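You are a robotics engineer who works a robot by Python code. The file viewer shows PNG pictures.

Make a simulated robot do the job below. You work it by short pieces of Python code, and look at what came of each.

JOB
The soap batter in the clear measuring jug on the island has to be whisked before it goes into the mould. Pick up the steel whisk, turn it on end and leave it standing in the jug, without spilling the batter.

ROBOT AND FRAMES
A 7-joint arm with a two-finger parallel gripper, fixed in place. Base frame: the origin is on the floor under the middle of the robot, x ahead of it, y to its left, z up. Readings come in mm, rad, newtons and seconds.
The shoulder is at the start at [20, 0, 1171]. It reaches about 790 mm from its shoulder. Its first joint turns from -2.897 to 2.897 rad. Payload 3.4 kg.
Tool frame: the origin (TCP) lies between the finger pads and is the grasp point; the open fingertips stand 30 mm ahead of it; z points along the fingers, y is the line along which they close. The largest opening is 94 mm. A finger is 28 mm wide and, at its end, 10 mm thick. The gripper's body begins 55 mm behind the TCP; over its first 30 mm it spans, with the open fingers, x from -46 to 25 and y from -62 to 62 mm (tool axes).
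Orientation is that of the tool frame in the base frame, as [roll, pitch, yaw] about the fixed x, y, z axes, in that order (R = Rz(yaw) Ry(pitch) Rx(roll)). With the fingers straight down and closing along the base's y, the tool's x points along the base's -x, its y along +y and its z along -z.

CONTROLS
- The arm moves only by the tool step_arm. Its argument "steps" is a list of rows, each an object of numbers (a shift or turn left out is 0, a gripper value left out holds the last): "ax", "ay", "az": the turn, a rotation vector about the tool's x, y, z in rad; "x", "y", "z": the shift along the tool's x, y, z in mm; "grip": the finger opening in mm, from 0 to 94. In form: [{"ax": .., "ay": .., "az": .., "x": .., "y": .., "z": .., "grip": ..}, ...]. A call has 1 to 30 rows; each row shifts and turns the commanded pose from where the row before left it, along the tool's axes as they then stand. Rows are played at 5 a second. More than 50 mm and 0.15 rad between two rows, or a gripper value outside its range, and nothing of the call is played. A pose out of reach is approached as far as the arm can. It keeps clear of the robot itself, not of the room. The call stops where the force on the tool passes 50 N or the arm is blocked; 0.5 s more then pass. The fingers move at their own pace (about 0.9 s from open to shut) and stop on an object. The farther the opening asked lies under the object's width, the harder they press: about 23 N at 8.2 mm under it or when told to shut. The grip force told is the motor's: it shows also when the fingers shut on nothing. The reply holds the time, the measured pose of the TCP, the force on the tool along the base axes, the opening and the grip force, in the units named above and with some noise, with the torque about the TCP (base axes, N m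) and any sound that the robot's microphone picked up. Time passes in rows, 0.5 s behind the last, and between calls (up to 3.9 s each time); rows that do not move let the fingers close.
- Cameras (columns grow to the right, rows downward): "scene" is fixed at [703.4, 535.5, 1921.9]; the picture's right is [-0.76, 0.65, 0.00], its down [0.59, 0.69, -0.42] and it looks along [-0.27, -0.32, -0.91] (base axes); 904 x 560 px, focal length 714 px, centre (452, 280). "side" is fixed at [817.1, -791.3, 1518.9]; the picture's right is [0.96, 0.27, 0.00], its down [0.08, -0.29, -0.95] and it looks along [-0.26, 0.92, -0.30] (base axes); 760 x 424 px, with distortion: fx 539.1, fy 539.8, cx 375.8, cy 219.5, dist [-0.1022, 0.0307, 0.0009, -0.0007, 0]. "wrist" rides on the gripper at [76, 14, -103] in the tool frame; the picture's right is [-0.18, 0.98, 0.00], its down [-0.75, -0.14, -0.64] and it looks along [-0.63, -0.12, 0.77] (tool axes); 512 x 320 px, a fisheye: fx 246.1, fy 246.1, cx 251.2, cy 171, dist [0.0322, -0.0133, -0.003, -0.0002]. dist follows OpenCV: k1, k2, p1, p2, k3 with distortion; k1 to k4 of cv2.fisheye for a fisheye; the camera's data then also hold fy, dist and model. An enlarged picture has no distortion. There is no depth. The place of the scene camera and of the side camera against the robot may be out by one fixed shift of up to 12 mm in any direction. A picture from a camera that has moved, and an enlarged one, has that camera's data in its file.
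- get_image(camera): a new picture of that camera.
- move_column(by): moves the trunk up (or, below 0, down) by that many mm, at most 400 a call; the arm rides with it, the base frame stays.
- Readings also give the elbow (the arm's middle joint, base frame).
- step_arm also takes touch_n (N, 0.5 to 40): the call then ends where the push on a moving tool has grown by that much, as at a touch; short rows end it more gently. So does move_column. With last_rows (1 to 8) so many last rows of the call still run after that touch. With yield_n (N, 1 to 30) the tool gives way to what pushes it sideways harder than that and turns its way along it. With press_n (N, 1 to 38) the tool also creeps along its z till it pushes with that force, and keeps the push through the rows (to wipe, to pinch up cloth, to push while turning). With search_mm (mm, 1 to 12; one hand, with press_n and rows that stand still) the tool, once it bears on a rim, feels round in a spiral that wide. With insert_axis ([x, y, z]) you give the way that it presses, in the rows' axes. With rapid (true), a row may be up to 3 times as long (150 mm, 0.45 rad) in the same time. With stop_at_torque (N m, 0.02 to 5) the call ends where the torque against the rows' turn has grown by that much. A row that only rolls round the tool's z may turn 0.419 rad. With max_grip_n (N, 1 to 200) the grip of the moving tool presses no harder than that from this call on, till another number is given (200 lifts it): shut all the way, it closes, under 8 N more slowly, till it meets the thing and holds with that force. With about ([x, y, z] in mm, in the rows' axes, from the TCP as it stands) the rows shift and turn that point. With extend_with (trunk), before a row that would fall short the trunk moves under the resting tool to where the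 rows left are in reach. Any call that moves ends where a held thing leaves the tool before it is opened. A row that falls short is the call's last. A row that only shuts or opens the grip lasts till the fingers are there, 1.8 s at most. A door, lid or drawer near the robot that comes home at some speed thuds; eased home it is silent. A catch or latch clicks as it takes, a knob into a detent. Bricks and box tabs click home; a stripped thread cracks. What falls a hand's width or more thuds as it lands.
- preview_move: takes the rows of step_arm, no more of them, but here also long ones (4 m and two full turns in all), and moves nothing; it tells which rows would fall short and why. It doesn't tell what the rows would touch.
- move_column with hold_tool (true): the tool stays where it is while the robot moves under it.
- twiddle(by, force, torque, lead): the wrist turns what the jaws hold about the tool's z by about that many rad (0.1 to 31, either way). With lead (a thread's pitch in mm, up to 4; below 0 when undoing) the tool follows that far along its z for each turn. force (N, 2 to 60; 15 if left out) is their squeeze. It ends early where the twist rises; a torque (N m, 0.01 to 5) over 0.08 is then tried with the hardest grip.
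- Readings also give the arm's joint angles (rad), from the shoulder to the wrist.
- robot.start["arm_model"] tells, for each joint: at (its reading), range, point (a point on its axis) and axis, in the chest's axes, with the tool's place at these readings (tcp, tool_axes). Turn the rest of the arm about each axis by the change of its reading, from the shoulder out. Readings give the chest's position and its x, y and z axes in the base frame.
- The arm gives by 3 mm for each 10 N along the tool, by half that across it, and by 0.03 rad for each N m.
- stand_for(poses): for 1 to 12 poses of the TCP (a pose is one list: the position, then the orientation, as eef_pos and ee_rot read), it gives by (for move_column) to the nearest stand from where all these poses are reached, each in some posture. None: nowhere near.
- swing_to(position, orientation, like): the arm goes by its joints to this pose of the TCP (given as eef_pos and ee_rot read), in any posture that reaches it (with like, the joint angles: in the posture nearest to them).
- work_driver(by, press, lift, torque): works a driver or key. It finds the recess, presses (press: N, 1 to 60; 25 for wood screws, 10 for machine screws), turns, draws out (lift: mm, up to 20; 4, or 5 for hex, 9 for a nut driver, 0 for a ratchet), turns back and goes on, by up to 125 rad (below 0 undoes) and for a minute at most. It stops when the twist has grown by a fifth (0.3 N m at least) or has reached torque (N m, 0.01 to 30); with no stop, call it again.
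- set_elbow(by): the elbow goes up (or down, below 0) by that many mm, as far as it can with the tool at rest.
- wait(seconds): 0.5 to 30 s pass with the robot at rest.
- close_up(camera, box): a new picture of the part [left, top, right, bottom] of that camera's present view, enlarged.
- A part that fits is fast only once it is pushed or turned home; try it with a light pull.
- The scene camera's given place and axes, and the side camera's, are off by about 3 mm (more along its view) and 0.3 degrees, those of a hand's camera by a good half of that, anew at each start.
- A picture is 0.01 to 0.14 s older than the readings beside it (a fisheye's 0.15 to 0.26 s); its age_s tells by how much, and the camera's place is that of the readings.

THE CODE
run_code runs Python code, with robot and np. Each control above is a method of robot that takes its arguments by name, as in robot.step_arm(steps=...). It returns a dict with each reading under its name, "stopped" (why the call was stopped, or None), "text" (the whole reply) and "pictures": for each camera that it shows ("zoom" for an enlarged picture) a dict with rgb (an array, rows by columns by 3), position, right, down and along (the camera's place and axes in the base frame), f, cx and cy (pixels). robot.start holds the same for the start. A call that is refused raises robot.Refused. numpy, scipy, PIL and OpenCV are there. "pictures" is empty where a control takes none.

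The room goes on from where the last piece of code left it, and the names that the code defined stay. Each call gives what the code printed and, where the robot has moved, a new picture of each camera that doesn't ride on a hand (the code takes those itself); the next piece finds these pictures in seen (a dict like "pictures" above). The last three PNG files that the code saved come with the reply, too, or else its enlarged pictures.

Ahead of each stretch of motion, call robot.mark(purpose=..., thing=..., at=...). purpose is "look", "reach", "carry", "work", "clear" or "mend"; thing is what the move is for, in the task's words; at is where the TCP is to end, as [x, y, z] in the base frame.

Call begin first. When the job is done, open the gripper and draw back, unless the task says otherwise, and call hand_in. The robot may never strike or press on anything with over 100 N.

Request:
begin()

```text
The code runs in /workdir/runs/start0.
time: 0.0
eef_pos: [360.6, 195.8, 1288.7]
ee_rot: [-3.139, 0.001, -3.139]
force: [0.5, -0.1, -1.2]
wrist_torque: [0.01, 0.0, 0.0]
gripper_width: 93.9
grip_force: 0.0
joint angles: [-0.51, 0.314, -0.014, 1.283, -0.105, 1.545, 0.6]
elbow: [138.5, 63.6, 1466.4]
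trunk travel left (down, up): [-290.0, 95.0]
chest position: [1.5, 1.8, 1170.7]
chest axes: [[1.0, 0.0004, -0.0012], [-0.0004, 1.0, -0.0013], [0.0012, 0.0013, 1.0]]
at 0 s; pictures: scene, side
```

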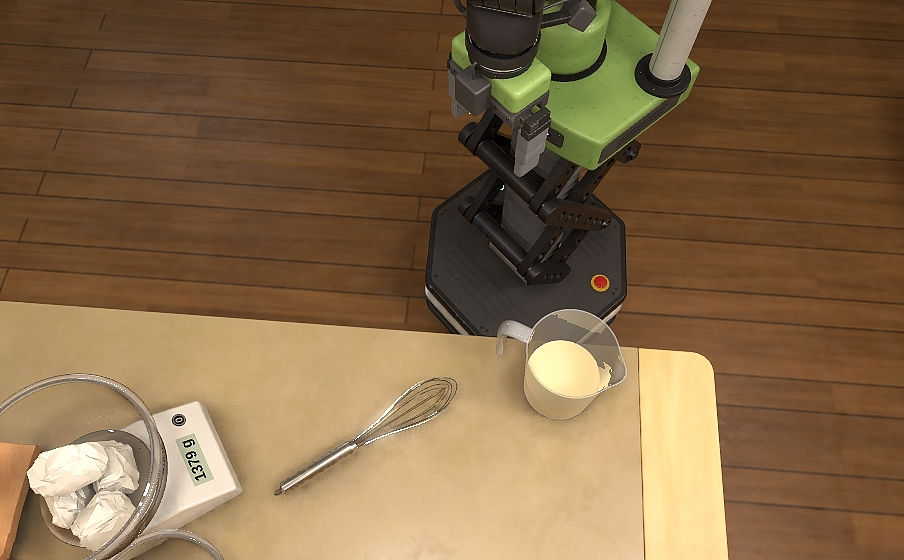

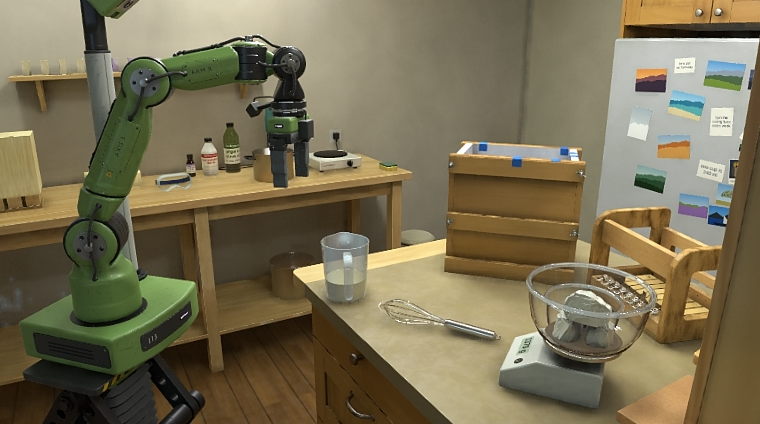

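```python
from PIL import Image
print(robot.start.keys())
print(robot.start['arm_model'])
for k,p in robot.start['pictures'].items():
    print(k,{a:b for a,b in p.items() if a!='rgb'})
def save(p,n): Image.fromarray(np.asarray(p['rgb']).astype('uint8')).save(n)
Z={}
def cu(cam,box,n):
    r=robot.close_up(camera=cam,box=box); p=r['pictures']['zoom']; Z[n]=p; save(p,n+'.png')
    print(n,p['rgb'].shape,{a:b for a,b in p.items() if a!='rgb'})
    return p
cu('scene',[260,360,480,510],'sw')
cu('side',[365,275,515,360],'dw')
r=robot.get_image(camera='wrist'); Z['w0']=r['pictures']['wrist']; save(Z['w0'],'w0.png')
print({a:b for a,b in Z['w0'].items() if a!='rgb'})
```

```text
dict_keys(['stopped', 'text', 'time', 'eef_pos', 'ee_rot', 'force', 'wrist_torque', 'gripper_width', 'grip_force', 'joint angles', 'elbow', 'trunk travel left (down, up)', 'chest position', 'chest axes', 'pictures', 'arm_model'])
{'at': [-0.50964, 0.31468, -0.01449, 1.28264, -0.10524, 1.54374, 0.60039], 'range': [[-2.86234, 2.86234], [-1.46608, 2.05949], [-2.56563, 2.56563], [0.03491, 2.56563], [-1.46608, 1.46608], [-2.00713, 2.00713], [-3.00197, 3.00197]], 'point': [[18.8, -1.4, -153.5], [18.6, -1.6, 0.8], [44.6, 12.9, 92.7], [134.1, 62.2, 296.5], [297.7, 150.8, 326.3], [356.9, 191.4, 324.5], [357.1, 191.4, 254.5]], 'axis': [[0.0012, 0.0013, -1.0], [-0.4878, 0.873, 0.0006], [0.2691, 0.1497, 0.9514], [-0.4758, 0.8796, -0.0038], [-0.0201, -0.0152, -0.9997], [-0.5655, 0.8248, -0.0012], [0.0022, 0.0001, -1.0]], 'slides': [False, False, False, False, False, False, False], 'tcp': [357.4, 191.4, 119.5], 'tool_axes': [[-1.0, -0.0005, -0.0022], [-0.0005, 1.0, 0.0001], [0.0022, 0.0001, -1.0]]}
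scene {'position': array([ 703.4,  535.5, 1921.9]), 'right': array([-0.7612,  0.6486,  0.    ]), 'down': array([ 0.5876,  0.6896, -0.4233]), 'along': array([-0.2745, -0.3222, -0.906 ]), 'f': 713.7, 'cx': 452.0, 'cy': 280.0, 'age_s': 0.025}
wrist {'position': array([ 282.2,  209.8, 1389.9]), 'right': array([ 0.1834,  0.9831, -0.002 ]), 'down': array([ 0.7547, -0.1395,  0.6411]), 'along': array([ 0.63  , -0.1191, -0.7675]), 'f': 246.1, 'cx': 251.2, 'cy': 171.0, 'fy': 246.1, 'dist': array([ 0.0322, -0.0133, -0.003 , -0.0002]), 'model': 'fisheye', 'age_s': 0.171}
side {'position': array([ 817.1, -791.3, 1518.9]), 'right': array([0.9617, 0.2741, 0.    ]), 'down': array([ 0.0819, -0.2872, -0.9544]), 'along': array([-0.2616,  0.9178, -0.2987]), 'f': 539.1, 'cx': 375.8, 'cy': 219.5, 'fy': 539.8, 'dist': array([-0.1022,  0.0307,  0.0009, -0.0007,  0.    ]), 'model': 'radial', 'age_s': 0.042}
sw (560, 904, 3) {'position': array([ 703.4,  535.5, 1921.9]), 'right': array([-0.7612,  0.6486,  0.    ]), 'down': array([ 0.5876,  0.6896, -0.4233]), 'along': array([-0.2745, -0.3222, -0.906 ]), 'f': 2664.6, 'cx': 758.1, 'cy': -298.7, 'age_s': 0.025}
dw (422, 760, 3) {'position': array([ 817.1, -791.3, 1518.9]), 'right': array([0.9617, 0.2741, 0.    ]), 'down': array([ 0.0819, -0.2872, -0.9544]), 'along': array([-0.2616,  0.9178, -0.2987]), 'f': 2621.2, 'cx': 63.4, 'cy': -269.9, 'age_s': 0.042}
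{'position': array([ 282.2,  209.8, 1389.9]), 'right': array([ 0.1834,  0.9831, -0.002 ]), 'down': array([ 0.7547, -0.1395,  0.6411]), 'along': array([ 0.63  , -0.1191, -0.7675]), 'f': 246.1, 'cx': 251.2, 'cy': 171.0, 'fy': 246.1, 'dist': array([ 0.0322, -0.0133, -0.003 , -0.0002]), 'model': 'fisheye', 'age_s': 0.171}
at 0 s; pictures: sw.png, dw.png, w0.png
```

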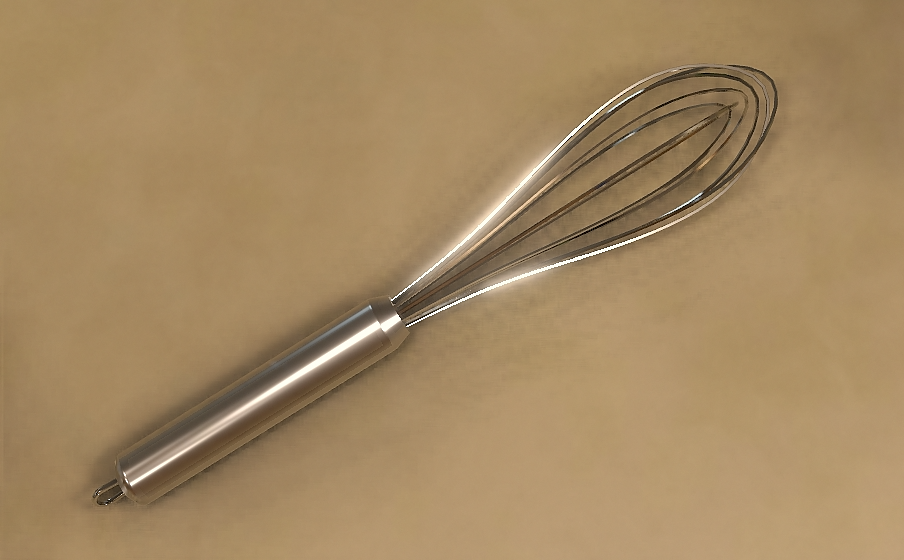

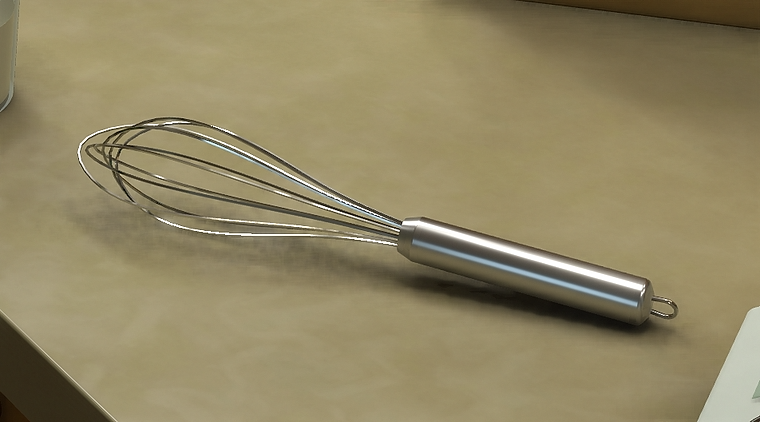

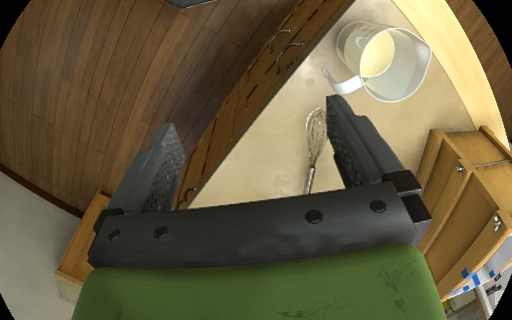

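```python
cu('scene',[470,295,670,430],'sj')
cu('side',[280,220,420,315],'dj')
cu('wrist',[300,0,460,120],'wj')
```

```text
sj (560, 904, 3) {'position': array([ 703.4,  535.5, 1921.9]), 'right': array([-0.7612,  0.6486,  0.    ]), 'down': array([ 0.5876,  0.6896, -0.4233]), 'along': array([-0.2745, -0.3222, -0.906 ]), 'f': 2960.6, 'cx': -37.5, 'cy': -62.2, 'age_s': 0.025}
dj (422, 760, 3) {'position': array([ 817.1, -791.3, 1518.9]), 'right': array([0.9617, 0.2741, 0.    ]), 'down': array([ 0.0819, -0.2872, -0.9544]), 'along': array([-0.2616,  0.9178, -0.2987]), 'f': 2381.1, 'cx': 494.5, 'cy': -2.1, 'age_s': 0.042}
wj (512, 512, 3) {'position': array([ 282.2,  209.8, 1389.9]), 'right': array([ 0.1834,  0.9831, -0.002 ]), 'down': array([ 0.7547, -0.1395,  0.6411]), 'along': array([ 0.63  , -0.1191, -0.7675]), 'f': 410.2, 'cx': -83.7, 'cy': 543.2, 'age_s': 0.171}
at 0 s; pictures: sj.png, dj.png, wj.png
```

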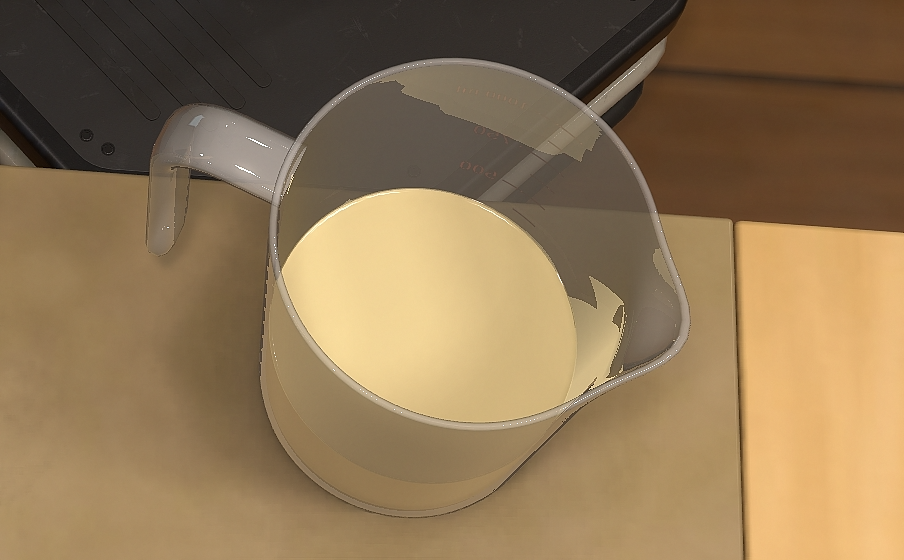

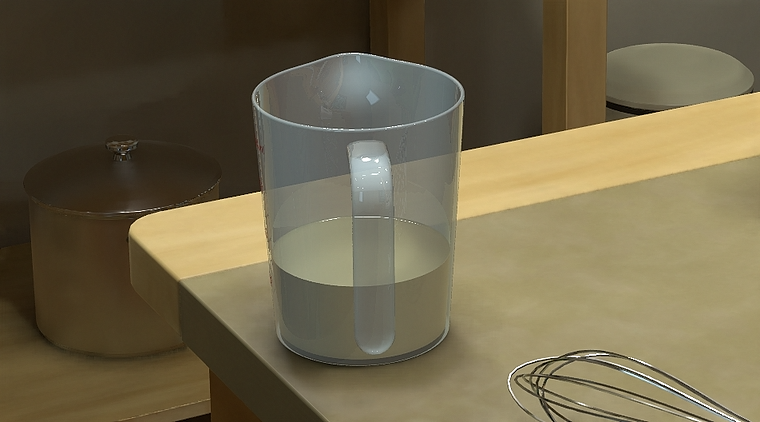

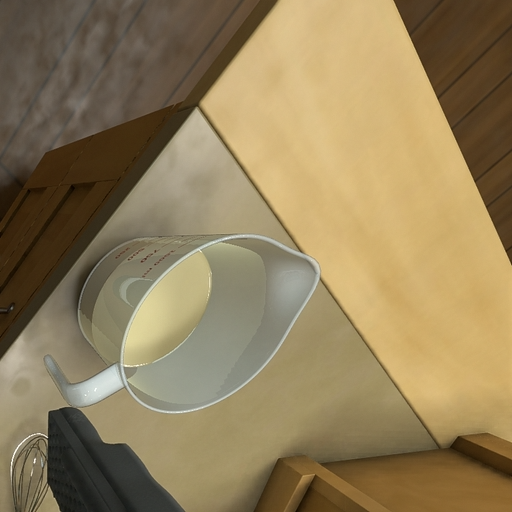

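```python
from scipy.optimize import least_squares
from scipy.spatial.transform import Rotation as Rot
np.set_printoptions(precision=3,suppress=True)
def ray(p,u,v):
    d=p['right']*(u-p['cx'])/p['f']+p['down']*(v-p['cy'])/p['f']+p['along']; return np.array(p['position'],float),d/np.linalg.norm(d)
def proj(p,X):
    X=np.asarray(X,float)-p['position']; z=X@p['along']
    return np.stack([p['cx']+p['f']*(X@p['right'])/z,p['cy']+p['f']*(X@p['down'])/z],-1)
def tri(*obs):
    A=np.zeros((3,3));b=np.zeros(3);rs=[]
    for n,u,v in obs:
        o,d=ray(Z[n],u,v);M=np.eye(3)-np.outer(d,d);A+=M;b+=M@o;rs.append((o,M))
    X=np.linalg.solve(A,b);return X,[ (M@(o-X)).round(1) for o,M in rs]
def atz(n,u,v,z):
    o,d=ray(Z[n],u,v);return o+d*(z-o[2])/d[2]
print('loop end',tri(('sw',95,499),('dw',677,311)))
print('handle end',tri(('sw',125,485),('dw',648,303)))
print('handle neck',tri(('sw',398,315),('dw',402,237)))
print('tip',tri(('sw',771,78),('dw',79,150)))
print('spout',tri(('sj',686,340),('dj',354,54)),tri(('sj',686,340),('dj',354,54),('wj',319,266)))
print('jug handle tip',tri(('sj',158,252),('dj',375,353)),tri(('sj',158,252),('dj',375,353),('wj',47,356)))
print('corner',tri(('sj',734,221),('dj',180,282)),tri(('sj',734,221),('dj',180,282),('wj',198,105)))
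def fitc(obs,x0):
    def res(x):
        r=[]
        for n,pts in obs:
            for u,v in pts:
                P=atz(n,u,v,x[2]); r.append(np.linalg.norm(P[:2]-x[:2])-x[3])
        return r
    s=least_squares(res,x0);return s.x,np.round(s.fun,1)
rim_s=[(274,230),(290,160),(340,97),(400,68),(460,61),(530,77),(590,115),(630,163),(290,310),(340,375),(400,411),(470,427),(520,423)]
rim_d=[(253,97),(275,117),(310,127),(350,130),(400,127),(440,116),(463,95),(445,75),(275,75)]
rim_w=[(122,360),(130,320),(155,281),(190,252),(130,390),(165,411),(200,407),(240,386)]
print(fitc([('sj',rim_s),('dj',rim_d)],[400,400,1050,55]))
print(fitc([('sj',rim_s),('dj',rim_d),('wj',rim_w)],[400,400,1050,55]))
base_s=[(261,385),(275,440),(310,480),(360,508),(415,517),(460,510),(490,495)]
base_d=[(277,335),(295,354),(325,363),(360,366),(400,362),(435,348),(449,330)]
print(fitc([('sj',base_s),('dj',base_d)],[400,400,900,50]))
liq_s=[(283,265),(320,220),(370,194),(420,188),(480,203),(540,248),(572,305),(576,355)]
liq_d=[(273,250),(290,231),(325,220),(360,217),(410,223),(440,236),(451,251),(430,274),(400,284),(330,285),(290,273)]
print(fitc([('sj',liq_s),('dj',liq_d)],[400,400,950,50]))
```

```text
loop end (array([793.326, 269.238, 929.398]), [array([-2.6, -0.2, -0.2]), array([2.6, 0.2, 0.2])])
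handle end (array([781.41 , 272.293, 929.796]), [array([-1.8, -0.1, -0.1]), array([1.8, 0.1, 0.1])])
handle neck (array([669.281, 289.335, 937.142]), [array([-1.5, -0.2,  0.1]), array([ 1.5,  0.2, -0.1])])
tip (array([508.529, 312.54 , 948.446]), [array([-1.7, -0.3,  0.4]), array([ 1.7,  0.3, -0.4])])
spout (array([ 367.506,  473.772, 1065.548]), [array([-2.1, -0.4,  0.9]), array([ 2.1,  0.4, -0.9])]) (array([ 366.172,  471.732, 1062.429]), [array([-2.1,  1.4,  0.7]), array([3.6, 2.1, 2.4]), array([-1.5, -3.5, -3.1])])
jug handle tip (array([433.079, 323.892, 947.51 ]), [array([ 1.3,  0.2, -0.4]), array([-1.3, -0.2,  0.4])]) (array([430.798, 321.879, 944.802]), [array([ 2.7,  1.5, -1.1]), array([0.9, 1.9, 3.1]), array([-3.6, -3.4, -2. ])])
corner (array([263.389, 443.413, 918.235]), [array([-1.5, -0.3,  0.7]), array([ 1.5,  0.3, -0.7])]) (array([264.492, 441.43 , 918.171]), [array([-2.5,  1.7,  1. ]), array([1.2, 0.6, 0.2]), array([ 1.4, -2.3, -1.2])])
(array([ 393.932,  407.464, 1065.024,   58.685]), array([-1.2, -0.8,  0.2,  0.6,  1. ,  0.9,  0.6,  0.5, -0.7, -0.8, -1. ,
       -0.7, -0.5, -0.8, -1.7, -0.6, -0.2,  1.5,  1.9,  1.9,  0.5, -0.5]))
(array([ 393.398,  405.953, 1065.012,   58.759]), array([-1.9, -2.1, -1.4, -1.1, -0.6, -0.3, -0.1,  0.3, -0.7, -0.2,  0.1,
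        0.7,  1. , -1.9, -3.3, -2.2, -1.7,  0.7,  1.8,  2.8,  1.9, -0.6,
        3.5,  4.2,  3.4,  1.5,  2.8,  0.3, -2.2, -4.6]))
(array([394.55 , 408.003, 919.06 ,  48.909]), array([-0.7, -0.1, -1. , -1.4, -1. ,  0. ,  0.6,  0.4,  0.1, -0.7, -0.5,
        0.7,  1.4,  2.2]))
(array([393.975, 407.882, 968.451,  51.751]), array([-0.5,  0.2,  1. ,  1.6,  1.6,  1.6,  1.5,  0.4, -1.9, -0.2, -0.3,
       -1. , -1.7, -0.6,  1.3,  1.2,  1. , -2.3, -3.1]))
at 0 s; pictures: none, as the robot has not moved
```

```python
cu('side',[220,30,360,200],'dg')
cu('side',[240,110,350,195],'dg2')
cu('scene',[420,30,600,190],'sg')
Z['scene']=robot.start['pictures']['scene']
for uv in [(0,301),(200,315),(400,330),(520,338),(638,348),(241,493),(200,405),(160,530),(220,555)]:
    print(uv,atz('scene',*uv,918.5))
def eul(R): return list(Rot.from_matrix(R).as_euler('xyz'))
def graspR(h,alpha,roll):
    h=h/np.linalg.norm(h); l=np.cross([0,0,1.],h); l/=np.linalg.norm(l); dn=np.cross(l,h)
    a,r=np.radians([alpha,roll]); n=dn*np.cos(r)+l*np.sin(r)
    z=n*np.cos(a)+h*np.sin(a); x=h*np.cos(a)-n*np.sin(a); return np.c_[x,np.cross(z,x),z]
tip=np.array([508.5,312.5,948.4]); he=np.array([781.4,272.3,929.8]); h=(he-tip)/np.linalg.norm(he-tip)
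for s,al,ro in [(220,0,0),(180,0,20),(180,20,20),(187,40,20),(187,45,20),(187,45,15),(187,50,10),(145,30,20),(110,25,15),(110,20,15)]:
    R=graspR(h,al,ro); P=tip+h*s-R[:,2]*28
    W=P-205*R[:,2]
    print(s,al,ro,P,np.hypot(W[0]-20,W[1]).round(),robot.stand_for(poses=[list(P)+eul(R)]))
```

```text
dg (422, 760, 3) {'position': array([ 817.1, -791.3, 1518.9]), 'right': array([0.962, 0.274, 0.   ]), 'down': array([ 0.082, -0.287, -0.954]), 'along': array([-0.262,  0.918, -0.299]), 'f': 1306.6, 'cx': 591.8, 'cy': 468.5, 'age_s': 0.042}
dg2 (422, 760, 3) {'position': array([ 817.1, -791.3, 1518.9]), 'right': array([0.962, 0.274, 0.   ]), 'down': array([ 0.082, -0.287, -0.954]), 'along': array([-0.262,  0.918, -0.299]), 'f': 2637.5, 'cx': 778.5, 'cy': 541.0, 'age_s': 0.042}
sg (560, 904, 3) {'position': array([ 703.4,  535.5, 1921.9]), 'right': array([-0.761,  0.649,  0.   ]), 'down': array([ 0.588,  0.69 , -0.423]), 'along': array([-0.275, -0.322, -0.906]), 'f': 2498.0, 'cx': 249.0, 'cy': 875.0, 'age_s': 0.025}
(0, 301) [ 949.07  -243.093  918.5  ]
(200, 315) [728.397 -24.683 918.5  ]
(400, 330) [512.648 191.103 918.5  ]
(520, 338) [384.077 317.448 918.5  ]
(638, 348) [261.365 442.763 918.5  ]
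(241, 493) [825.78 235.99 918.5 ]
(200, 405) [802.893  94.85  918.5  ]
(160, 530) [934.448 206.19  918.5  ]
(220, 555) [890.501 284.605 918.5  ]
220 0 0 [727.522 280.237 961.536] 773.0 {'stopped': None, 'text': 'by: None', 'by': None, 'pictures': {}}
180 0 20 [686.53  276.595 962.542] 700.0 {'stopped': None, 'text': 'by: None', 'by': None, 'pictures': {}}
180 20 20 [677.056 278.574 961.603] 631.0 {'stopped': None, 'text': 'by: None', 'by': None, 'pictures': {}}
187 40 20 [675.591 280.471 957.14 ] 582.0 {'stopped': None, 'text': 'by: None', 'by': None, 'pictures': {}}
187 45 20 [673.793 281.307 955.714] 571.0 {'stopped': None, 'text': 'by: None', 'by': None, 'pictures': {}}
187 45 15 [674.067 282.931 956.232] 579.0 {'stopped': None, 'text': 'by: None', 'by': None, 'pictures': {}}
187 50 10 [672.636 285.163 954.947] 578.0 {'stopped': None, 'text': 'by: None', 'by': None, 'pictures': {}}
145 30 20 [638.116 285.024 962.322] 571.0 {'stopped': None, 'text': 'by: None', 'by': None, 'pictures': {}}
110 25 15 [606.073 291.488 966.252] 566.0 {'stopped': None, 'text': 'by: None', 'by': None, 'pictures': {}}
110 20 15 [608.325 290.912 967.001] 581.0 {'stopped': None, 'text': 'by: None', 'by': None, 'pictures': {}}
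at 0 s; pictures: scene, side, dg.png, dg2.png, sg.png
```

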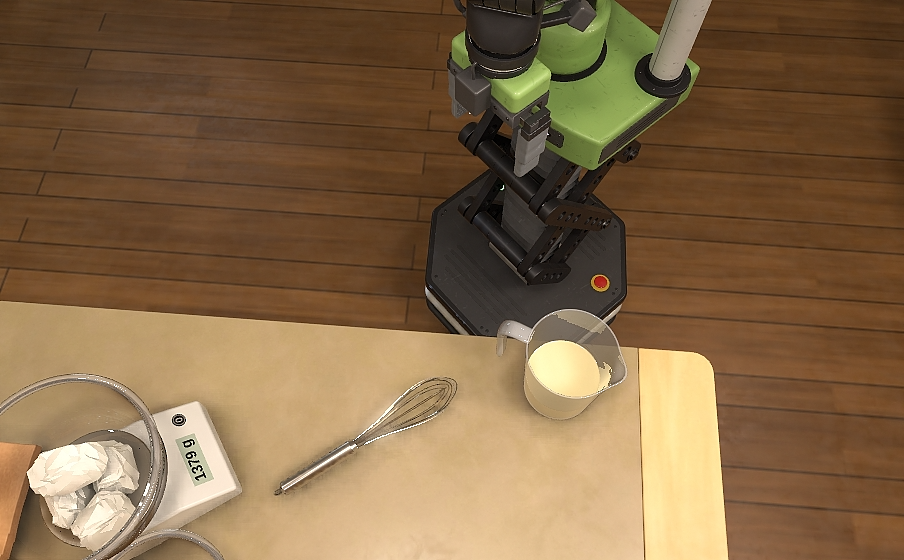

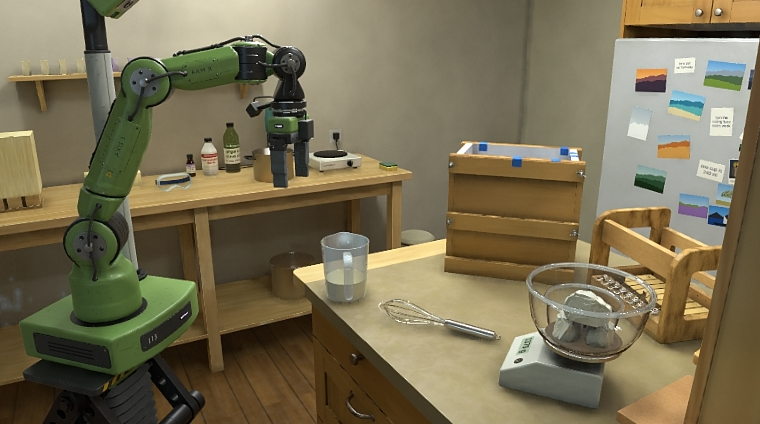

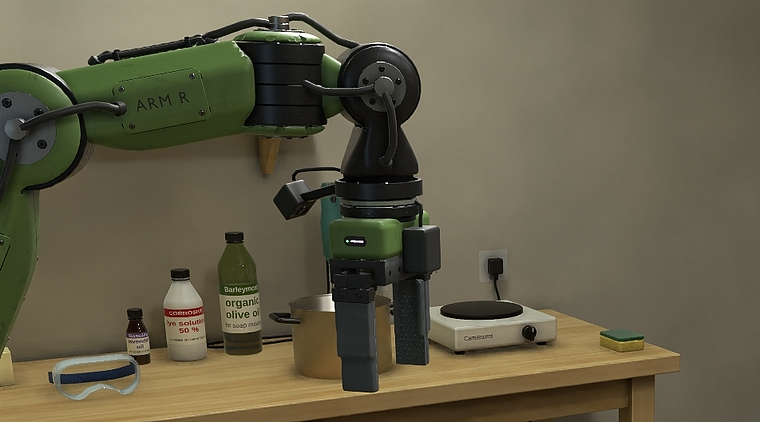

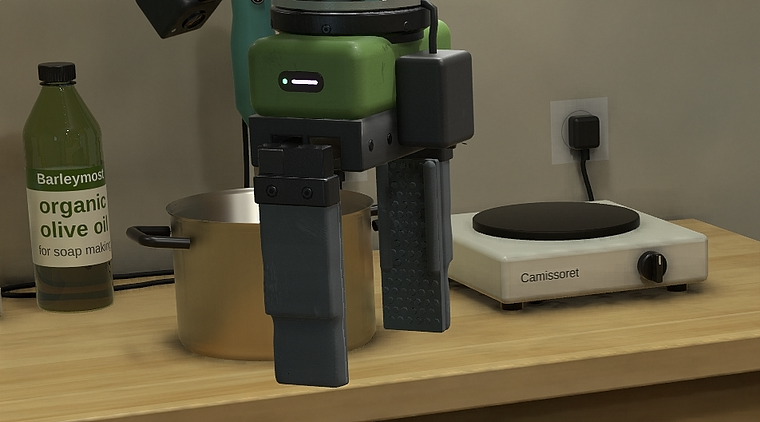

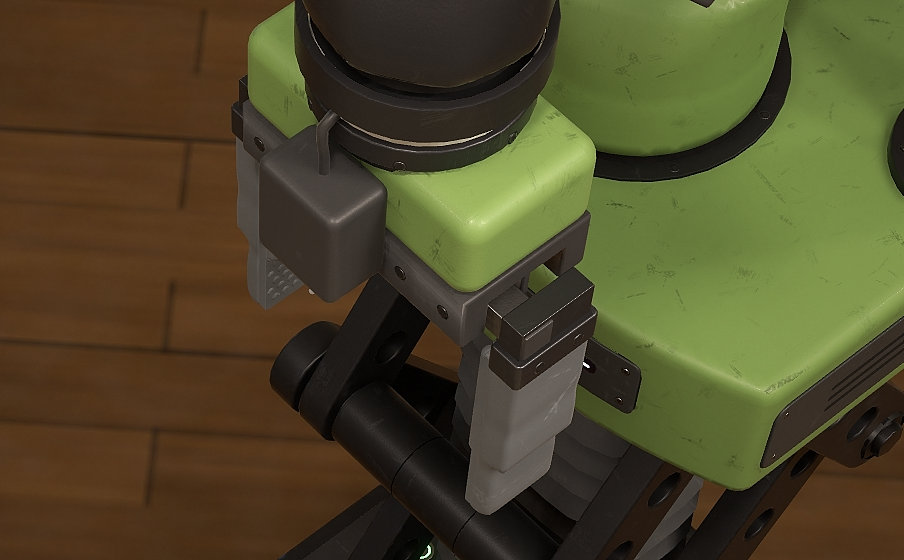

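```python
st=robot.start
P0=np.array(st['eef_pos']);R0=Rot.from_euler('xyz',st['ee_rot']).as_matrix()
for n in ['dg2','sg']:
    for y in (-57,-47,47,57):
        print(n,y,[proj(Z[n],P0+R0@np.array([x,y,30])).round(0) for x in (14,-14)])
am=st['arm_model'];q0=np.array(am['at']);PT=np.array(am['point']);AX=np.array(am['axis']);RG=np.array(am['range'])
CH=np.array(st['chest position']);CA=np.array(st['chest axes']).T
def fk(q,dz=0):
    R=np.eye(3);t=np.zeros(3);pts=[]
    for i in range(7):
        pts.append(R@PT[i]+t)
        Ri=Rot.from_rotvec(AX[i]/np.linalg.norm(AX[i])*(q[i]-q0[i])).as_matrix()
        t=R@(PT[i]-Ri@PT[i])+t;R=R@Ri
    c=CH+[0,0,dz]
    return CA@(R@am['tcp']+t)+c, CA@R@np.array(am['tool_axes']).T, np.array(pts)@CA.T+c
print(fk(q0))
for q4 in [0.035,0.2,0.3,0.4,0.5,0.6,0.7,0.8,1.0]:
    q=q0.copy();q[3]=q4;p=fk(q)[2];print(q4,np.linalg.norm(p[5]-p[1]))
def rowto(Pa,Ra,Pb,Rb,**k):
    d=Ra.T@(Pb-Pa);w=Rot.from_matrix(Ra.T@Rb).as_rotvec()
    return dict(x=float(d[0]),y=float(d[1]),z=float(d[2]),ax=float(w[0]),ay=float(w[1]),az=float(w[2]),**k)
for r in [520,540,550,560,570,580]:
    out=[]
    for yaw in (0,np.pi):
        R=graspR(h,25,15)@Rot.from_rotvec([0,0,yaw]).as_matrix()
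        W=np.array([20+r*np.cos(.45),r*np.sin(.45),1150]);P=W+205*R[:,2]
        out.append(robot.stand_for(poses=[list(P)+eul(R)])['by'])
    print(r,out,robot.preview_move(steps=[rowto(P0,R0,P,R)])['text'])
```

```text
dg2 -57 [array([285., 397.]), array([349., 402.])]
dg2 -47 [array([296., 392.]), array([360., 396.])]
dg2 47 [array([391., 341.]), array([450., 345.])]
dg2 57 [array([400., 336.]), array([459., 340.])]
sg -57 [array([292., 263.]), array([227., 307.])]
sg -47 [array([311., 281.]), array([247., 326.])]
sg 47 [array([506., 463.]), array([441., 511.])]
sg 57 [array([528., 483.]), array([463., 532.])]
(array([ 358.967,  193.498, 1289.522]), array([[-1.   , -0.001,  0.001],
       [-0.001,  1.   , -0.001],
       [-0.001, -0.001, -1.   ]]), array([[  20.116,    0.208, 1017.179],
       [  20.102,    0.208, 1171.48 ],
       [  46.206,   14.838, 1263.33 ],
       [ 135.931,   64.439, 1466.958],
       [ 299.531,  153.143, 1496.447],
       [ 358.713,  193.765, 1494.523],
       [ 358.829,  193.674, 1424.523]]))
0.035 579.7933068249713
0.2 582.6983567848391
0.3 582.5543255333046
0.4 580.9725261377229
0.5 577.9570625046707
0.6 573.5157627336482
0.7 567.6601676362416
0.8 560.405514395657
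1.0 541.778338427295
520 [0.0, 0.0] every row is in reach
540 [0.0, 0.0] every row is in reach
550 [0.0, 0.0] every row is in reach
560 [None, None] every row is in reach
570 [None, None] every row is in reach
580 [None, None] every row is in reach
at 0 s; pictures: scene, side
```

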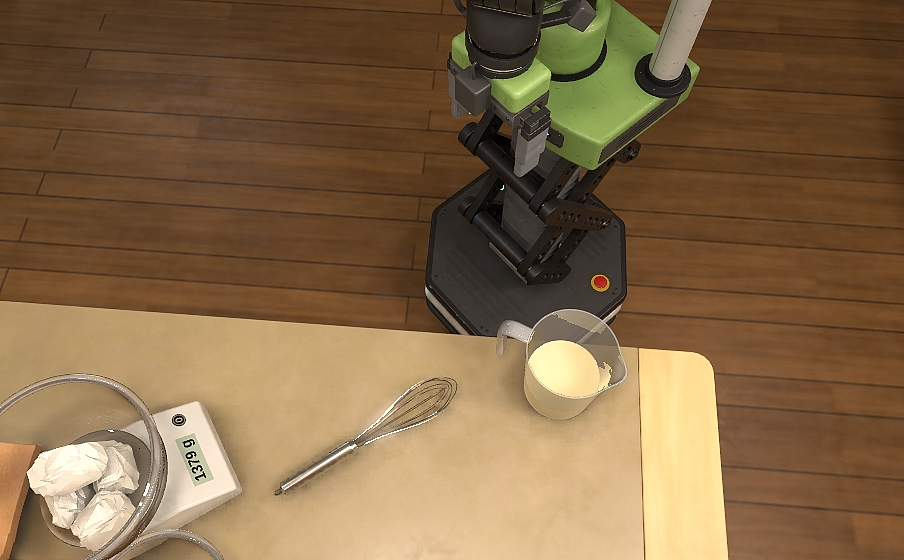

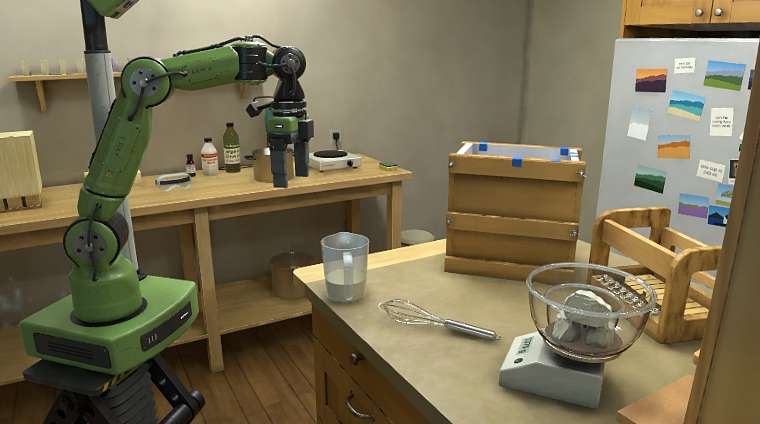

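```python
cu('wrist',[145,105,195,155],'wf1')
cu('wrist',[310,80,360,130],'wf2')
cu('scene',[430,95,580,185],'sg2')
```

```text
wf1 (512, 512, 3) {'position': array([ 282.2,  209.8, 1389.9]), 'right': array([ 0.183,  0.983, -0.002]), 'down': array([ 0.755, -0.14 ,  0.641]), 'along': array([ 0.63 , -0.119, -0.767]), 'f': 1910.0, 'cx': 925.4, 'cy': 597.3, 'age_s': 0.171}
wf2 (512, 512, 3) {'position': array([ 282.2,  209.8, 1389.9]), 'right': array([ 0.183,  0.983, -0.002]), 'down': array([ 0.755, -0.14 ,  0.641]), 'along': array([ 0.63 , -0.119, -0.767]), 'f': 1910.0, 'cx': -449.1, 'cy': 812.5, 'age_s': 0.171}
sg2 (560, 904, 3) {'position': array([ 703.4,  535.5, 1921.9]), 'right': array([-0.761,  0.649,  0.   ]), 'down': array([ 0.588,  0.69 , -0.423]), 'along': array([-0.275, -0.322, -0.906]), 'f': 4301.4, 'cx': 132.6, 'cy': 1123.7, 'age_s': 0.025}
at 0 s; pictures: wf1.png, wf2.png, sg2.png
```

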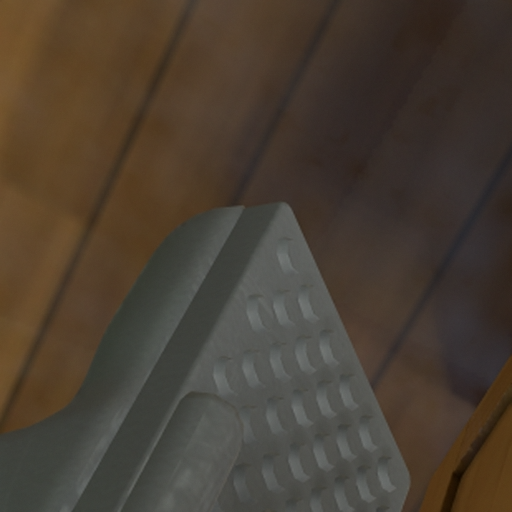

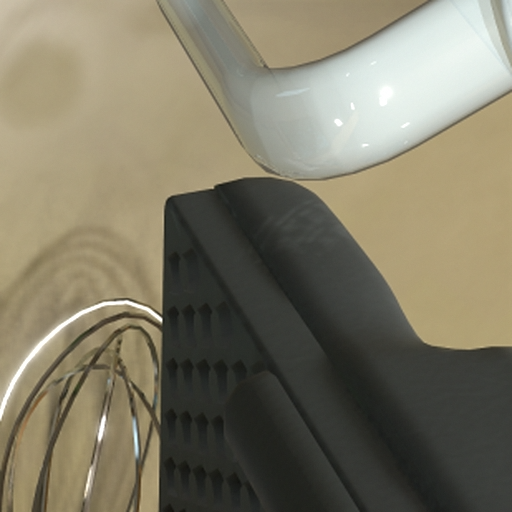

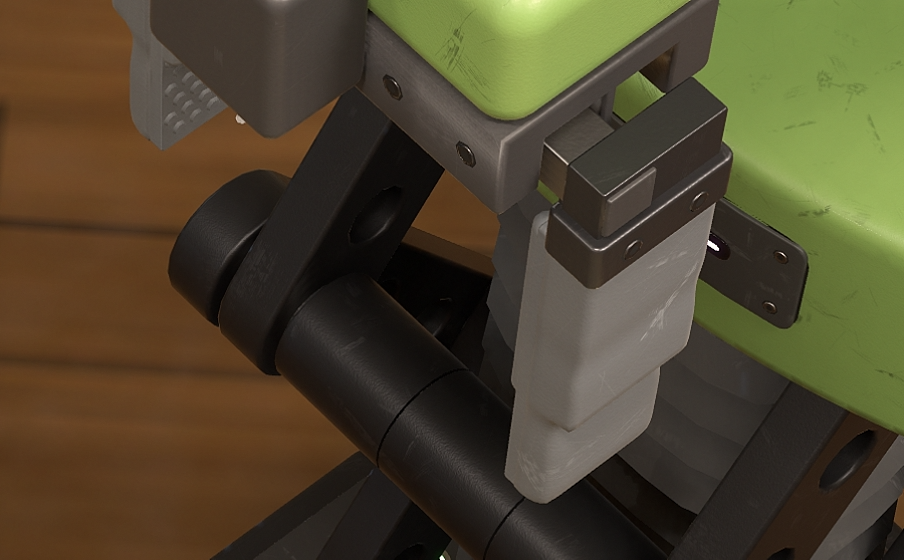

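```python
cu('wrist',[270,100,370,200],'ww')
cu('scene',[330,365,480,458],'sw2')
cu('side',[365,280,492,351],'dw2')
```

```text
ww (512, 512, 3) {'position': array([ 282.2,  209.8, 1389.9]), 'right': array([ 0.183,  0.983, -0.002]), 'down': array([ 0.755, -0.14 ,  0.641]), 'along': array([ 0.63 , -0.119, -0.767]), 'f': 1116.5, 'cx': -85.6, 'cy': 363.3, 'age_s': 0.171}
sw2 (560, 904, 3) {'position': array([ 703.4,  535.5, 1921.9]), 'right': array([-0.761,  0.649,  0.   ]), 'down': array([ 0.588,  0.69 , -0.423]), 'along': array([-0.275, -0.322, -0.906]), 'f': 4297.7, 'cx': 735.0, 'cy': -511.8, 'age_s': 0.025}
dw2 (422, 760, 3) {'position': array([ 817.1, -791.3, 1518.9]), 'right': array([0.962, 0.274, 0.   ]), 'down': array([ 0.082, -0.287, -0.954]), 'along': array([-0.262,  0.918, -0.299]), 'f': 3149.4, 'cx': 68.6, 'cy': -353.4, 'age_s': 0.042}
at 0 s; pictures: ww.png, sw2.png, dw2.png
```

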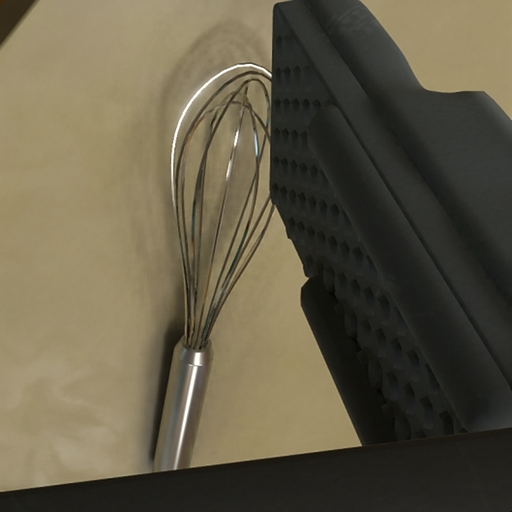

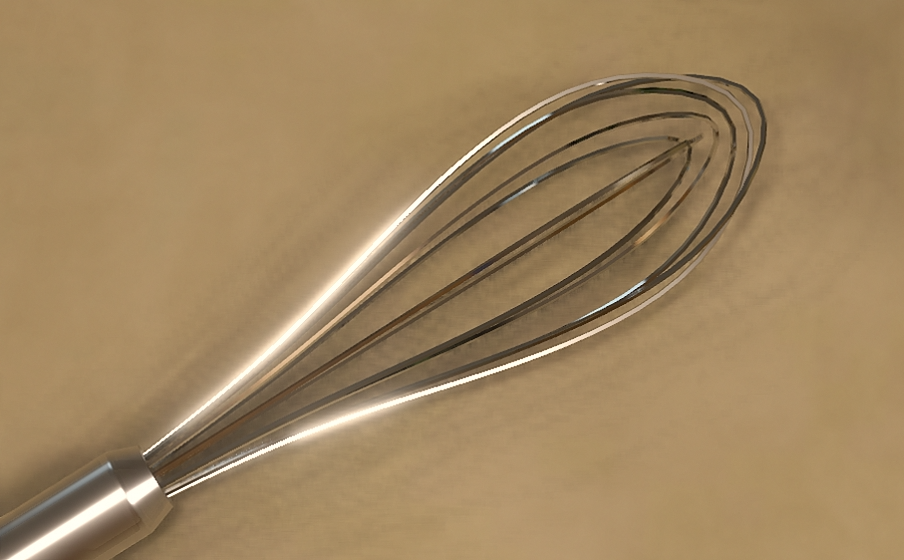

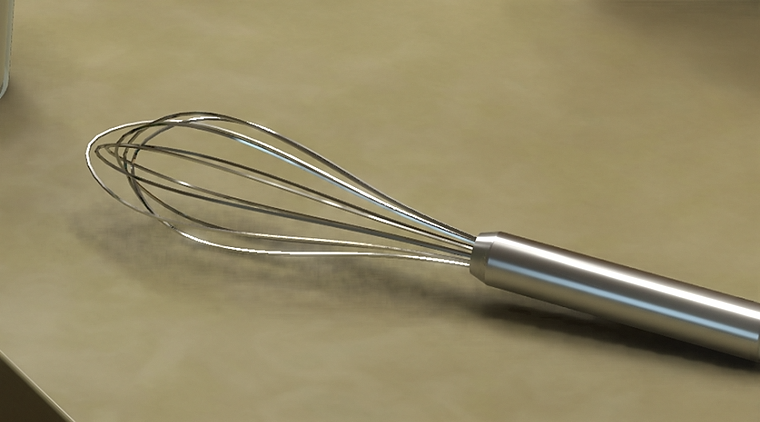

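```python
def camof(n): return {'s':'scene','d':'side','w':'wrist'}[n[0]]
CAL={'scene':np.zeros(6),'side':np.zeros(6),'wrist':np.zeros(6)}
def cor(n,cal=None):
    cal=cal or CAL;p=Z[n];c=cal[camof(n)];M=np.c_[p['right'],p['down'],p['along']]
    M2=M@Rot.from_rotvec(c[3:]).as_matrix()
    return dict(position=p['position']+M@c[:3],right=M2[:,0],down=M2[:,1],along=M2[:,2],f=p['f'],cx=p['cx'],cy=p['cy'])
def Mof(n): p=Z[n];return np.c_[p['right'],p['down'],p['along']]
POSE={0:(P0,R0)}
known=[('wf1',0,(1,-47,30),(287,202)),('wf1',0,(-1,-47,30),(412,480)),('wf2',0,(1,47,30),(165,196)),('ww',0,(-1,47,30),(271,200)),
('sg2',0,(-1,-47,30),(162,150)),('sg2',0,(-1,47,30),(504,476)),('dg2',0,(1,47,30),(383,329)),('dg2',0,(-1,47,30),(443,332)),('dg2',0,(-1,-47,30),(349,384))]
common={'loop':[('sw',95,499),('dw',677,311)],'hend':[('sw',125,485),('dw',648,303)],
'neck':[('sw2',153,476),('dw2',476,256),('ww',195,347)],'tip':[('sw2',756,95),('dw2',87,151)],
'spout':[('sj',686,340),('dj',354,54),('wj',319,266)],'jh':[('sj',158,252),('dj',375,353),('wj',47,356)],'corner':[('sj',734,221),('dj',180,282),('wj',198,105)]}
def tri2(obs,cal=None):
    A=np.zeros((3,3));b=np.zeros(3);rs=[]
    for n,u,v in obs:
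        o,d=ray(cor(n,cal),u,v);M=np.eye(3)-np.outer(d,d);A+=M;b+=M@o;rs.append((o,M))
    X=np.linalg.solve(A,b);return X,np.concatenate([M@(o-X) for o,M in rs])
def bundle():
    ks=sorted(POSE)
    def unpack(x): return {'scene':x[0:6],'side':x[6:12],'wrist':x[12:18]},x[18:21],x[21],{k:x[22+3*i:25+3*i] for i,k in enumerate(ks)}
    def res(x):
        cal,sh,hw,dp=unpack(x);r=[sh/7,[(hw-14)/1]]+[dp[k]/0.7 for k in ks]
        for c,n in(('scene','sw'),('side','dw')):
            r+=[(cal[c][:3]-Mof(n).T@sh)/[2.5,2.5,4],cal[c][3:]/0.004]
        r+=[cal['wrist'][:3]/1.7,cal['wrist'][3:]/0.003]
        for n,k,t,uv in known:
            P,R=POSE[k];X=P+R@np.array([t[0]*hw,t[1],t[2]])+(0 if n[0]=='w' else dp[k]);o,d=ray(cor(n,cal),*uv);r.append(np.cross(X-o,d)/0.5)
        for k,obs in common.items(): r.append(tri2(obs,cal)[1]/(2 if k in('spout','jh') else 0.8))
        return np.concatenate(r)
    x0=np.zeros(22+3*len(ks));x0[21]=14
    s=least_squares(res,x0,x_scale='jac');cal,sh,hw,dp=unpack(s.x);print(cal,sh,hw,dp,s.cost);CAL.update(cal)
bundle()
for k,obs in common.items(): print(k,*tri2(obs))
def atz(n,u,v,z):
    o,d=ray(cor(n),u,v);return o+d*(z-o[2])/d[2]
print(fitc([('sj',rim_s),('dj',rim_d),('wj',rim_w)],[400,400,1050,55]))
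print(fitc([('sj',base_s),('dj',base_d)],[400,400,900,50]))
print(fitc([('sj',liq_s),('dj',liq_d)],[400,400,950,50]))
tip=tri2(common['tip'])[0];he=tri2(common['hend'])[0];nk=tri2(common['neck'])[0];h=(he-tip)/np.linalg.norm(he-tip)
print(h,np.linalg.norm(he-tip),np.linalg.norm(nk-tip),np.cross(nk-tip,h))
def prof(n,u,v):
    o,d=ray(cor(n),u,v);A=np.c_[h,-d];s,t=np.linalg.lstsq(A,o-tip,rcond=None)[0];c=np.cross(h,d);return round(s,1),round((o-tip)@c/np.linalg.norm(c),1)
print([prof('sw2',*uv) for uv in [(110,449),(138,449),(145,453),(220,390),(300,316),(380,232),(450,166),(520,114),(580,84),(640,73),(720,76)]])
print([prof('sw2',*uv) for uv in [(158,533),(173,509),(170,497),(260,455),(350,421),(450,388),(550,352),(630,316),(690,268),(735,212),(762,155)]])
print([prof('dw2',*uv) for uv in [(497,231),(400,202),(300,146),(250,123),(200,112),(160,119),(487,286),(400,258),(300,256),(250,254),(200,244),(160,222)]])
```

```text
{'scene': array([-4.686,  2.765,  3.307, -0.001, -0.002,  0.001]), 'side': array([ 4.982,  2.993,  3.199, -0.002, -0.002, -0.001]), 'wrist': array([ 0.978,  3.51 ,  2.224, -0.   ,  0.   , -0.001])} [ 4.398 -0.216 -2.985] 13.800660343785886 {0: array([-0.145, -0.032,  0.112])} 19.300450139219276
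loop [798.122 266.632 927.37 ] [-0.573 -0.036 -0.042  0.573  0.036  0.042]
hend [786.246 269.661 927.721] [ 0.247  0.017  0.015 -0.247 -0.017 -0.015]
neck [674.858 286.025 935.325] [-0.095  0.179 -0.042 -0.424 -0.285 -0.42   0.519  0.106  0.462]
tip [513.973 309.48  945.323] [-0.146 -0.023  0.034  0.146  0.023 -0.034]
spout [ 371.157  470.591 1059.119] [-0.008 -0.264  0.022  2.065  1.165  1.193 -2.057 -0.901 -1.215]
jh [436.267 320.615 941.39 ] [ 4.488  0.098 -1.247 -0.704  1.188  2.785 -3.784 -1.286 -1.538]
corner [269.493 440.277 914.208] [-0.26  -0.086  0.122 -0.024 -0.112 -0.208  0.284  0.199  0.086]
(array([ 399.294,  404.511, 1061.022,   58.533]), array([-0.1, -0.3, -0.1, -0.2, -0.3, -0.6, -1. , -1. ,  0.8,  0.8,  0.6,
        0.7,  0.6,  0.5, -1.1, -0.7, -1.1,  0.1,  0.2,  0.4, -0.5,  0.7,
        0.3,  1.4,  1.6,  1.1,  0.1, -0.4, -1.1, -1.4]))
(array([399.722, 404.647, 916.922,  50.296]), array([-0.6,  0.8,  0.2, -0.2, -0.3,  0.1,  0.1, -0.1,  0.4, -0.3, -0.3,
        0.3, -0. , -0.2]))
(array([399.246, 404.42 , 965.202,  50.9  ]), array([ 0.3,  0.1,  0.2,  0.2,  0. ,  0.2,  0.7,  0.3, -0.2,  1.1,  0.6,
       -0.5, -1.7, -0.9,  0.9,  0.9,  0.9, -1.5, -1.7]))
[ 0.987 -0.144 -0.064] 275.7318498193147 162.89243249092127 [ 0.053  0.397 -0.073]
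[(np.float64(168.0), np.float64(-10.2)), (np.float64(162.6), np.float64(-6.8)), (np.float64(161.7), np.float64(-5.2)), (np.float64(140.1), np.float64(-8.3)), (np.float64(116.1), np.float64(-12.9)), (np.float64(90.7), np.float64(-19.5)), (np.float64(69.1), np.float64(-23.8)), (np.float64(49.1), np.float64(-25.4)), (np.float64(33.6), np.float64(-24.0)), (np.float64(20.3), np.float64(-18.7)), (np.float64(4.7), np.float64(-8.2))]
[(np.float64(168.3), np.float64(11.6)), (np.float64(162.7), np.float64(8.9)), (np.float64(161.9), np.float64(6.2)), (np.float64(139.9), np.float64(9.1)), (np.float64(118.6), np.float64(13.5)), (np.float64(95.4), np.float64(19.3)), (np.float64(71.6), np.float64(24.6)), (np.float64(51.7), np.float64(27.5)), (np.float64(34.1), np.float64(25.6)), (np.float64(18.4), np.float64(20.2)), (np.float64(6.1), np.float64(12.5))]
[(np.float64(168.1), np.float64(10.9)), (np.float64(128.9), np.float64(12.2)), (np.float64(85.1), np.float64(23.2)), (np.float64(63.1), np.float64(26.9)), (np.float64(42.1), np.float64(26.2)), (np.float64(26.6), np.float64(19.6)), (np.float64(169.3), np.float64(-10.0)), (np.float64(134.1), np.float64(-8.4)), (np.float64(95.7), np.float64(-17.7)), (np.float64(76.1), np.float64(-22.0)), (np.float64(55.5), np.float64(-23.4)), (np.float64(37.3), np.float64(-19.3))]
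at 0 s; pictures: none, as the robot has not moved
```

```python
ZT=916.0;JC=np.array([399.4,404.5]);ZR=1061.
SP=[0,5,20,34,50,70,92,117,140,162,163,168,274,276];RP=[0,10,19.5,25,26.5,24.3,20,13.3,9,6,8,10.8,10.8,8]
def box(xr,yr,zr,n=4): return np.array(np.meshgrid(np.linspace(*xr,n),np.linspace(*yr,n),np.linspace(*zr,n))).reshape(3,-1).T
def fingers(w):
    f=np.r_[box((-14,14),(w/2,w/2+10),(5,30)),box((-15,15),(w/2,w/2+15),(-55,5))];return np.r_[f,f*[1,-1,1]]
BODY=np.r_[box((-25,25),(-56,56),(-100,-55),7),box((-46,-25),(-16,16),(-98,-57),7),box((58,98),(-6,34),(-130,-92))]
def whisk_clear(X,tip,h):
    s=(X-tip)@h;r=np.linalg.norm(X-tip-np.outer(s,h),axis=1);ss=np.linspace(0,276,139);rr=np.interp(ss,SP,RP)
    d=np.sqrt((s[:,None]-ss)**2+(r[:,None]-rr)**2).min(1);return (d*np.where(r<np.interp(s,SP,RP,0,0),-1,1)).min()
def gpose(tip,h,s,al,ro,zt):
    R=graspR(h,al,ro);return tip+h*s-R[:,2]*zt,R
for s in (100,120,140,160,175,180,185,190):
  for ro in (10,15,20,25,30):
    w=2*max(np.interp(s-28,SP,RP),np.interp(s+5,SP,RP))+12
    best=None
    for al in np.arange(0,60,1.):
        P,R=gpose(tip,h,s,al,ro,30);zmin=(fingers(w)@R.T+P)[:,2].min()
        zt=30-(zmin-ZT-3)/(-R[2,2]);zt=max(zt,18);P,R=gpose(tip,h,s,al,ro,zt);W=P-205*R[:,2]
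        if np.hypot(W[0]-20,W[1])<576:
            print(s,ro,'al',al,'zt',round(zt,1),'depth',round((30-zt)*np.cos(np.radians(al))+14*np.sin(np.radians(al)),1),'body',whisk_clear(BODY@R.T+P,tip,h).round(1),W.round());break
```

```text
100 10 al 25.0 zt 21.3 depth 13.8 body 27.9 [ 526.  272. 1147.]
100 15 al 21.0 zt 23.9 depth 10.7 body 34.6 [ 537.  250. 1150.]
100 20 al 17.0 zt 26.4 depth 7.6 body 41.3 [ 548.  228. 1151.]
100 25 al 14.0 zt 29.0 depth 4.4 body 47.0 [ 556.  206. 1148.]
100 30 al 11.0 zt 31.6 depth 1.1 body 52.6 [ 564.  185. 1143.]
120 10 al 31.0 zt 23.0 depth 13.2 body 19.3 [ 524.  274. 1137.]
120 15 al 26.0 zt 25.2 depth 10.4 body 27.8 [ 538.  252. 1144.]
120 20 al 23.0 zt 27.7 depth 7.6 body 33.8 [ 545.  231. 1144.]
120 25 al 19.0 zt 29.8 depth 4.8 body 40.6 [ 556.  209. 1143.]
120 30 al 16.0 zt 32.1 depth 1.8 body 46.5 [ 564.  187. 1139.]
140 10 al 36.0 zt 24.3 depth 12.8 body 12.7 [ 526.  275. 1127.]
140 15 al 32.0 zt 26.4 depth 10.5 body 20.5 [ 536.  255. 1133.]
140 20 al 28.0 zt 28.2 depth 8.2 body 28.0 [ 546.  234. 1136.]
140 25 al 25.0 zt 30.1 depth 5.8 body 34.1 [ 553.  213. 1135.]
140 30 al 22.0 zt 31.9 depth 3.4 body 40.0 [ 561.  192. 1132.]
160 10 al 43.0 zt 26.3 depth 12.2 body 5.3 [ 522.  279. 1111.]
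160 15 al 38.0 zt 27.9 depth 10.3 body 14.4 [ 535.  258. 1121.]
160 20 al 34.0 zt 29.4 depth 8.3 body 21.9 [ 544.  238. 1126.]
160 25 al 31.0 zt 31.0 depth 6.3 body 27.9 [ 551.  218. 1126.]
160 30 al 28.0 zt 32.5 depth 4.3 body 34.0 [ 558.  197. 1123.]
175 10 al 48.0 zt 28.8 depth 11.2 body 1.0 [ 521.  281. 1099.]
175 15 al 43.0 zt 30.4 depth 9.2 body 10.4 [ 532.  262. 1110.]
175 20 al 39.0 zt 32.0 depth 7.2 body 18.2 [ 541.  242. 1116.]
175 25 al 35.0 zt 33.4 depth 5.2 body 25.9 [ 551.  221. 1120.]
175 30 al 32.0 zt 35.1 depth 3.1 body 32.2 [ 558.  200. 1118.]
180 10 al 50.0 zt 29.7 depth 10.9 body -1.1 [ 520.  282. 1094.]
180 15 al 45.0 zt 31.4 depth 8.9 body 8.5 [ 531.  263. 1106.]
180 20 al 41.0 zt 33.0 depth 6.9 body 16.3 [ 539.  244. 1112.]
180 25 al 37.0 zt 34.4 depth 4.9 body 24.2 [ 549.  223. 1116.]
180 30 al 33.0 zt 35.8 depth 2.8 body 31.9 [ 559.  201. 1117.]
185 10 al 51.0 zt 30.4 depth 10.6 body -1.5 [ 522.  282. 1091.]
185 15 al 47.0 zt 32.4 depth 8.6 body 6.5 [ 529.  265. 1101.]
185 20 al 42.0 zt 33.7 depth 6.6 body 16.0 [ 541.  244. 1110.]
185 25 al 38.0 zt 35.2 depth 4.6 body 23.9 [ 550.  223. 1114.]
185 30 al 35.0 zt 36.8 depth 2.5 body 30.2 [ 556.  203. 1114.]
190 10 al 53.0 zt 31.4 depth 10.3 body -3.5 [ 520.  284. 1085.]
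190 15 al 48.0 zt 33.1 depth 8.3 body 6.1 [ 531.  265. 1098.]
190 20 al 44.0 zt 34.8 depth 6.3 body 14.0 [ 539.  246. 1106.]
190 25 al 40.0 zt 36.2 depth 4.2 body 22.0 [ 548.  226. 1110.]
190 30 al 36.0 zt 37.6 depth 2.1 body 29.9 [ 557.  204. 1112.]
at 0 s; pictures: none, as the robot has not moved
```

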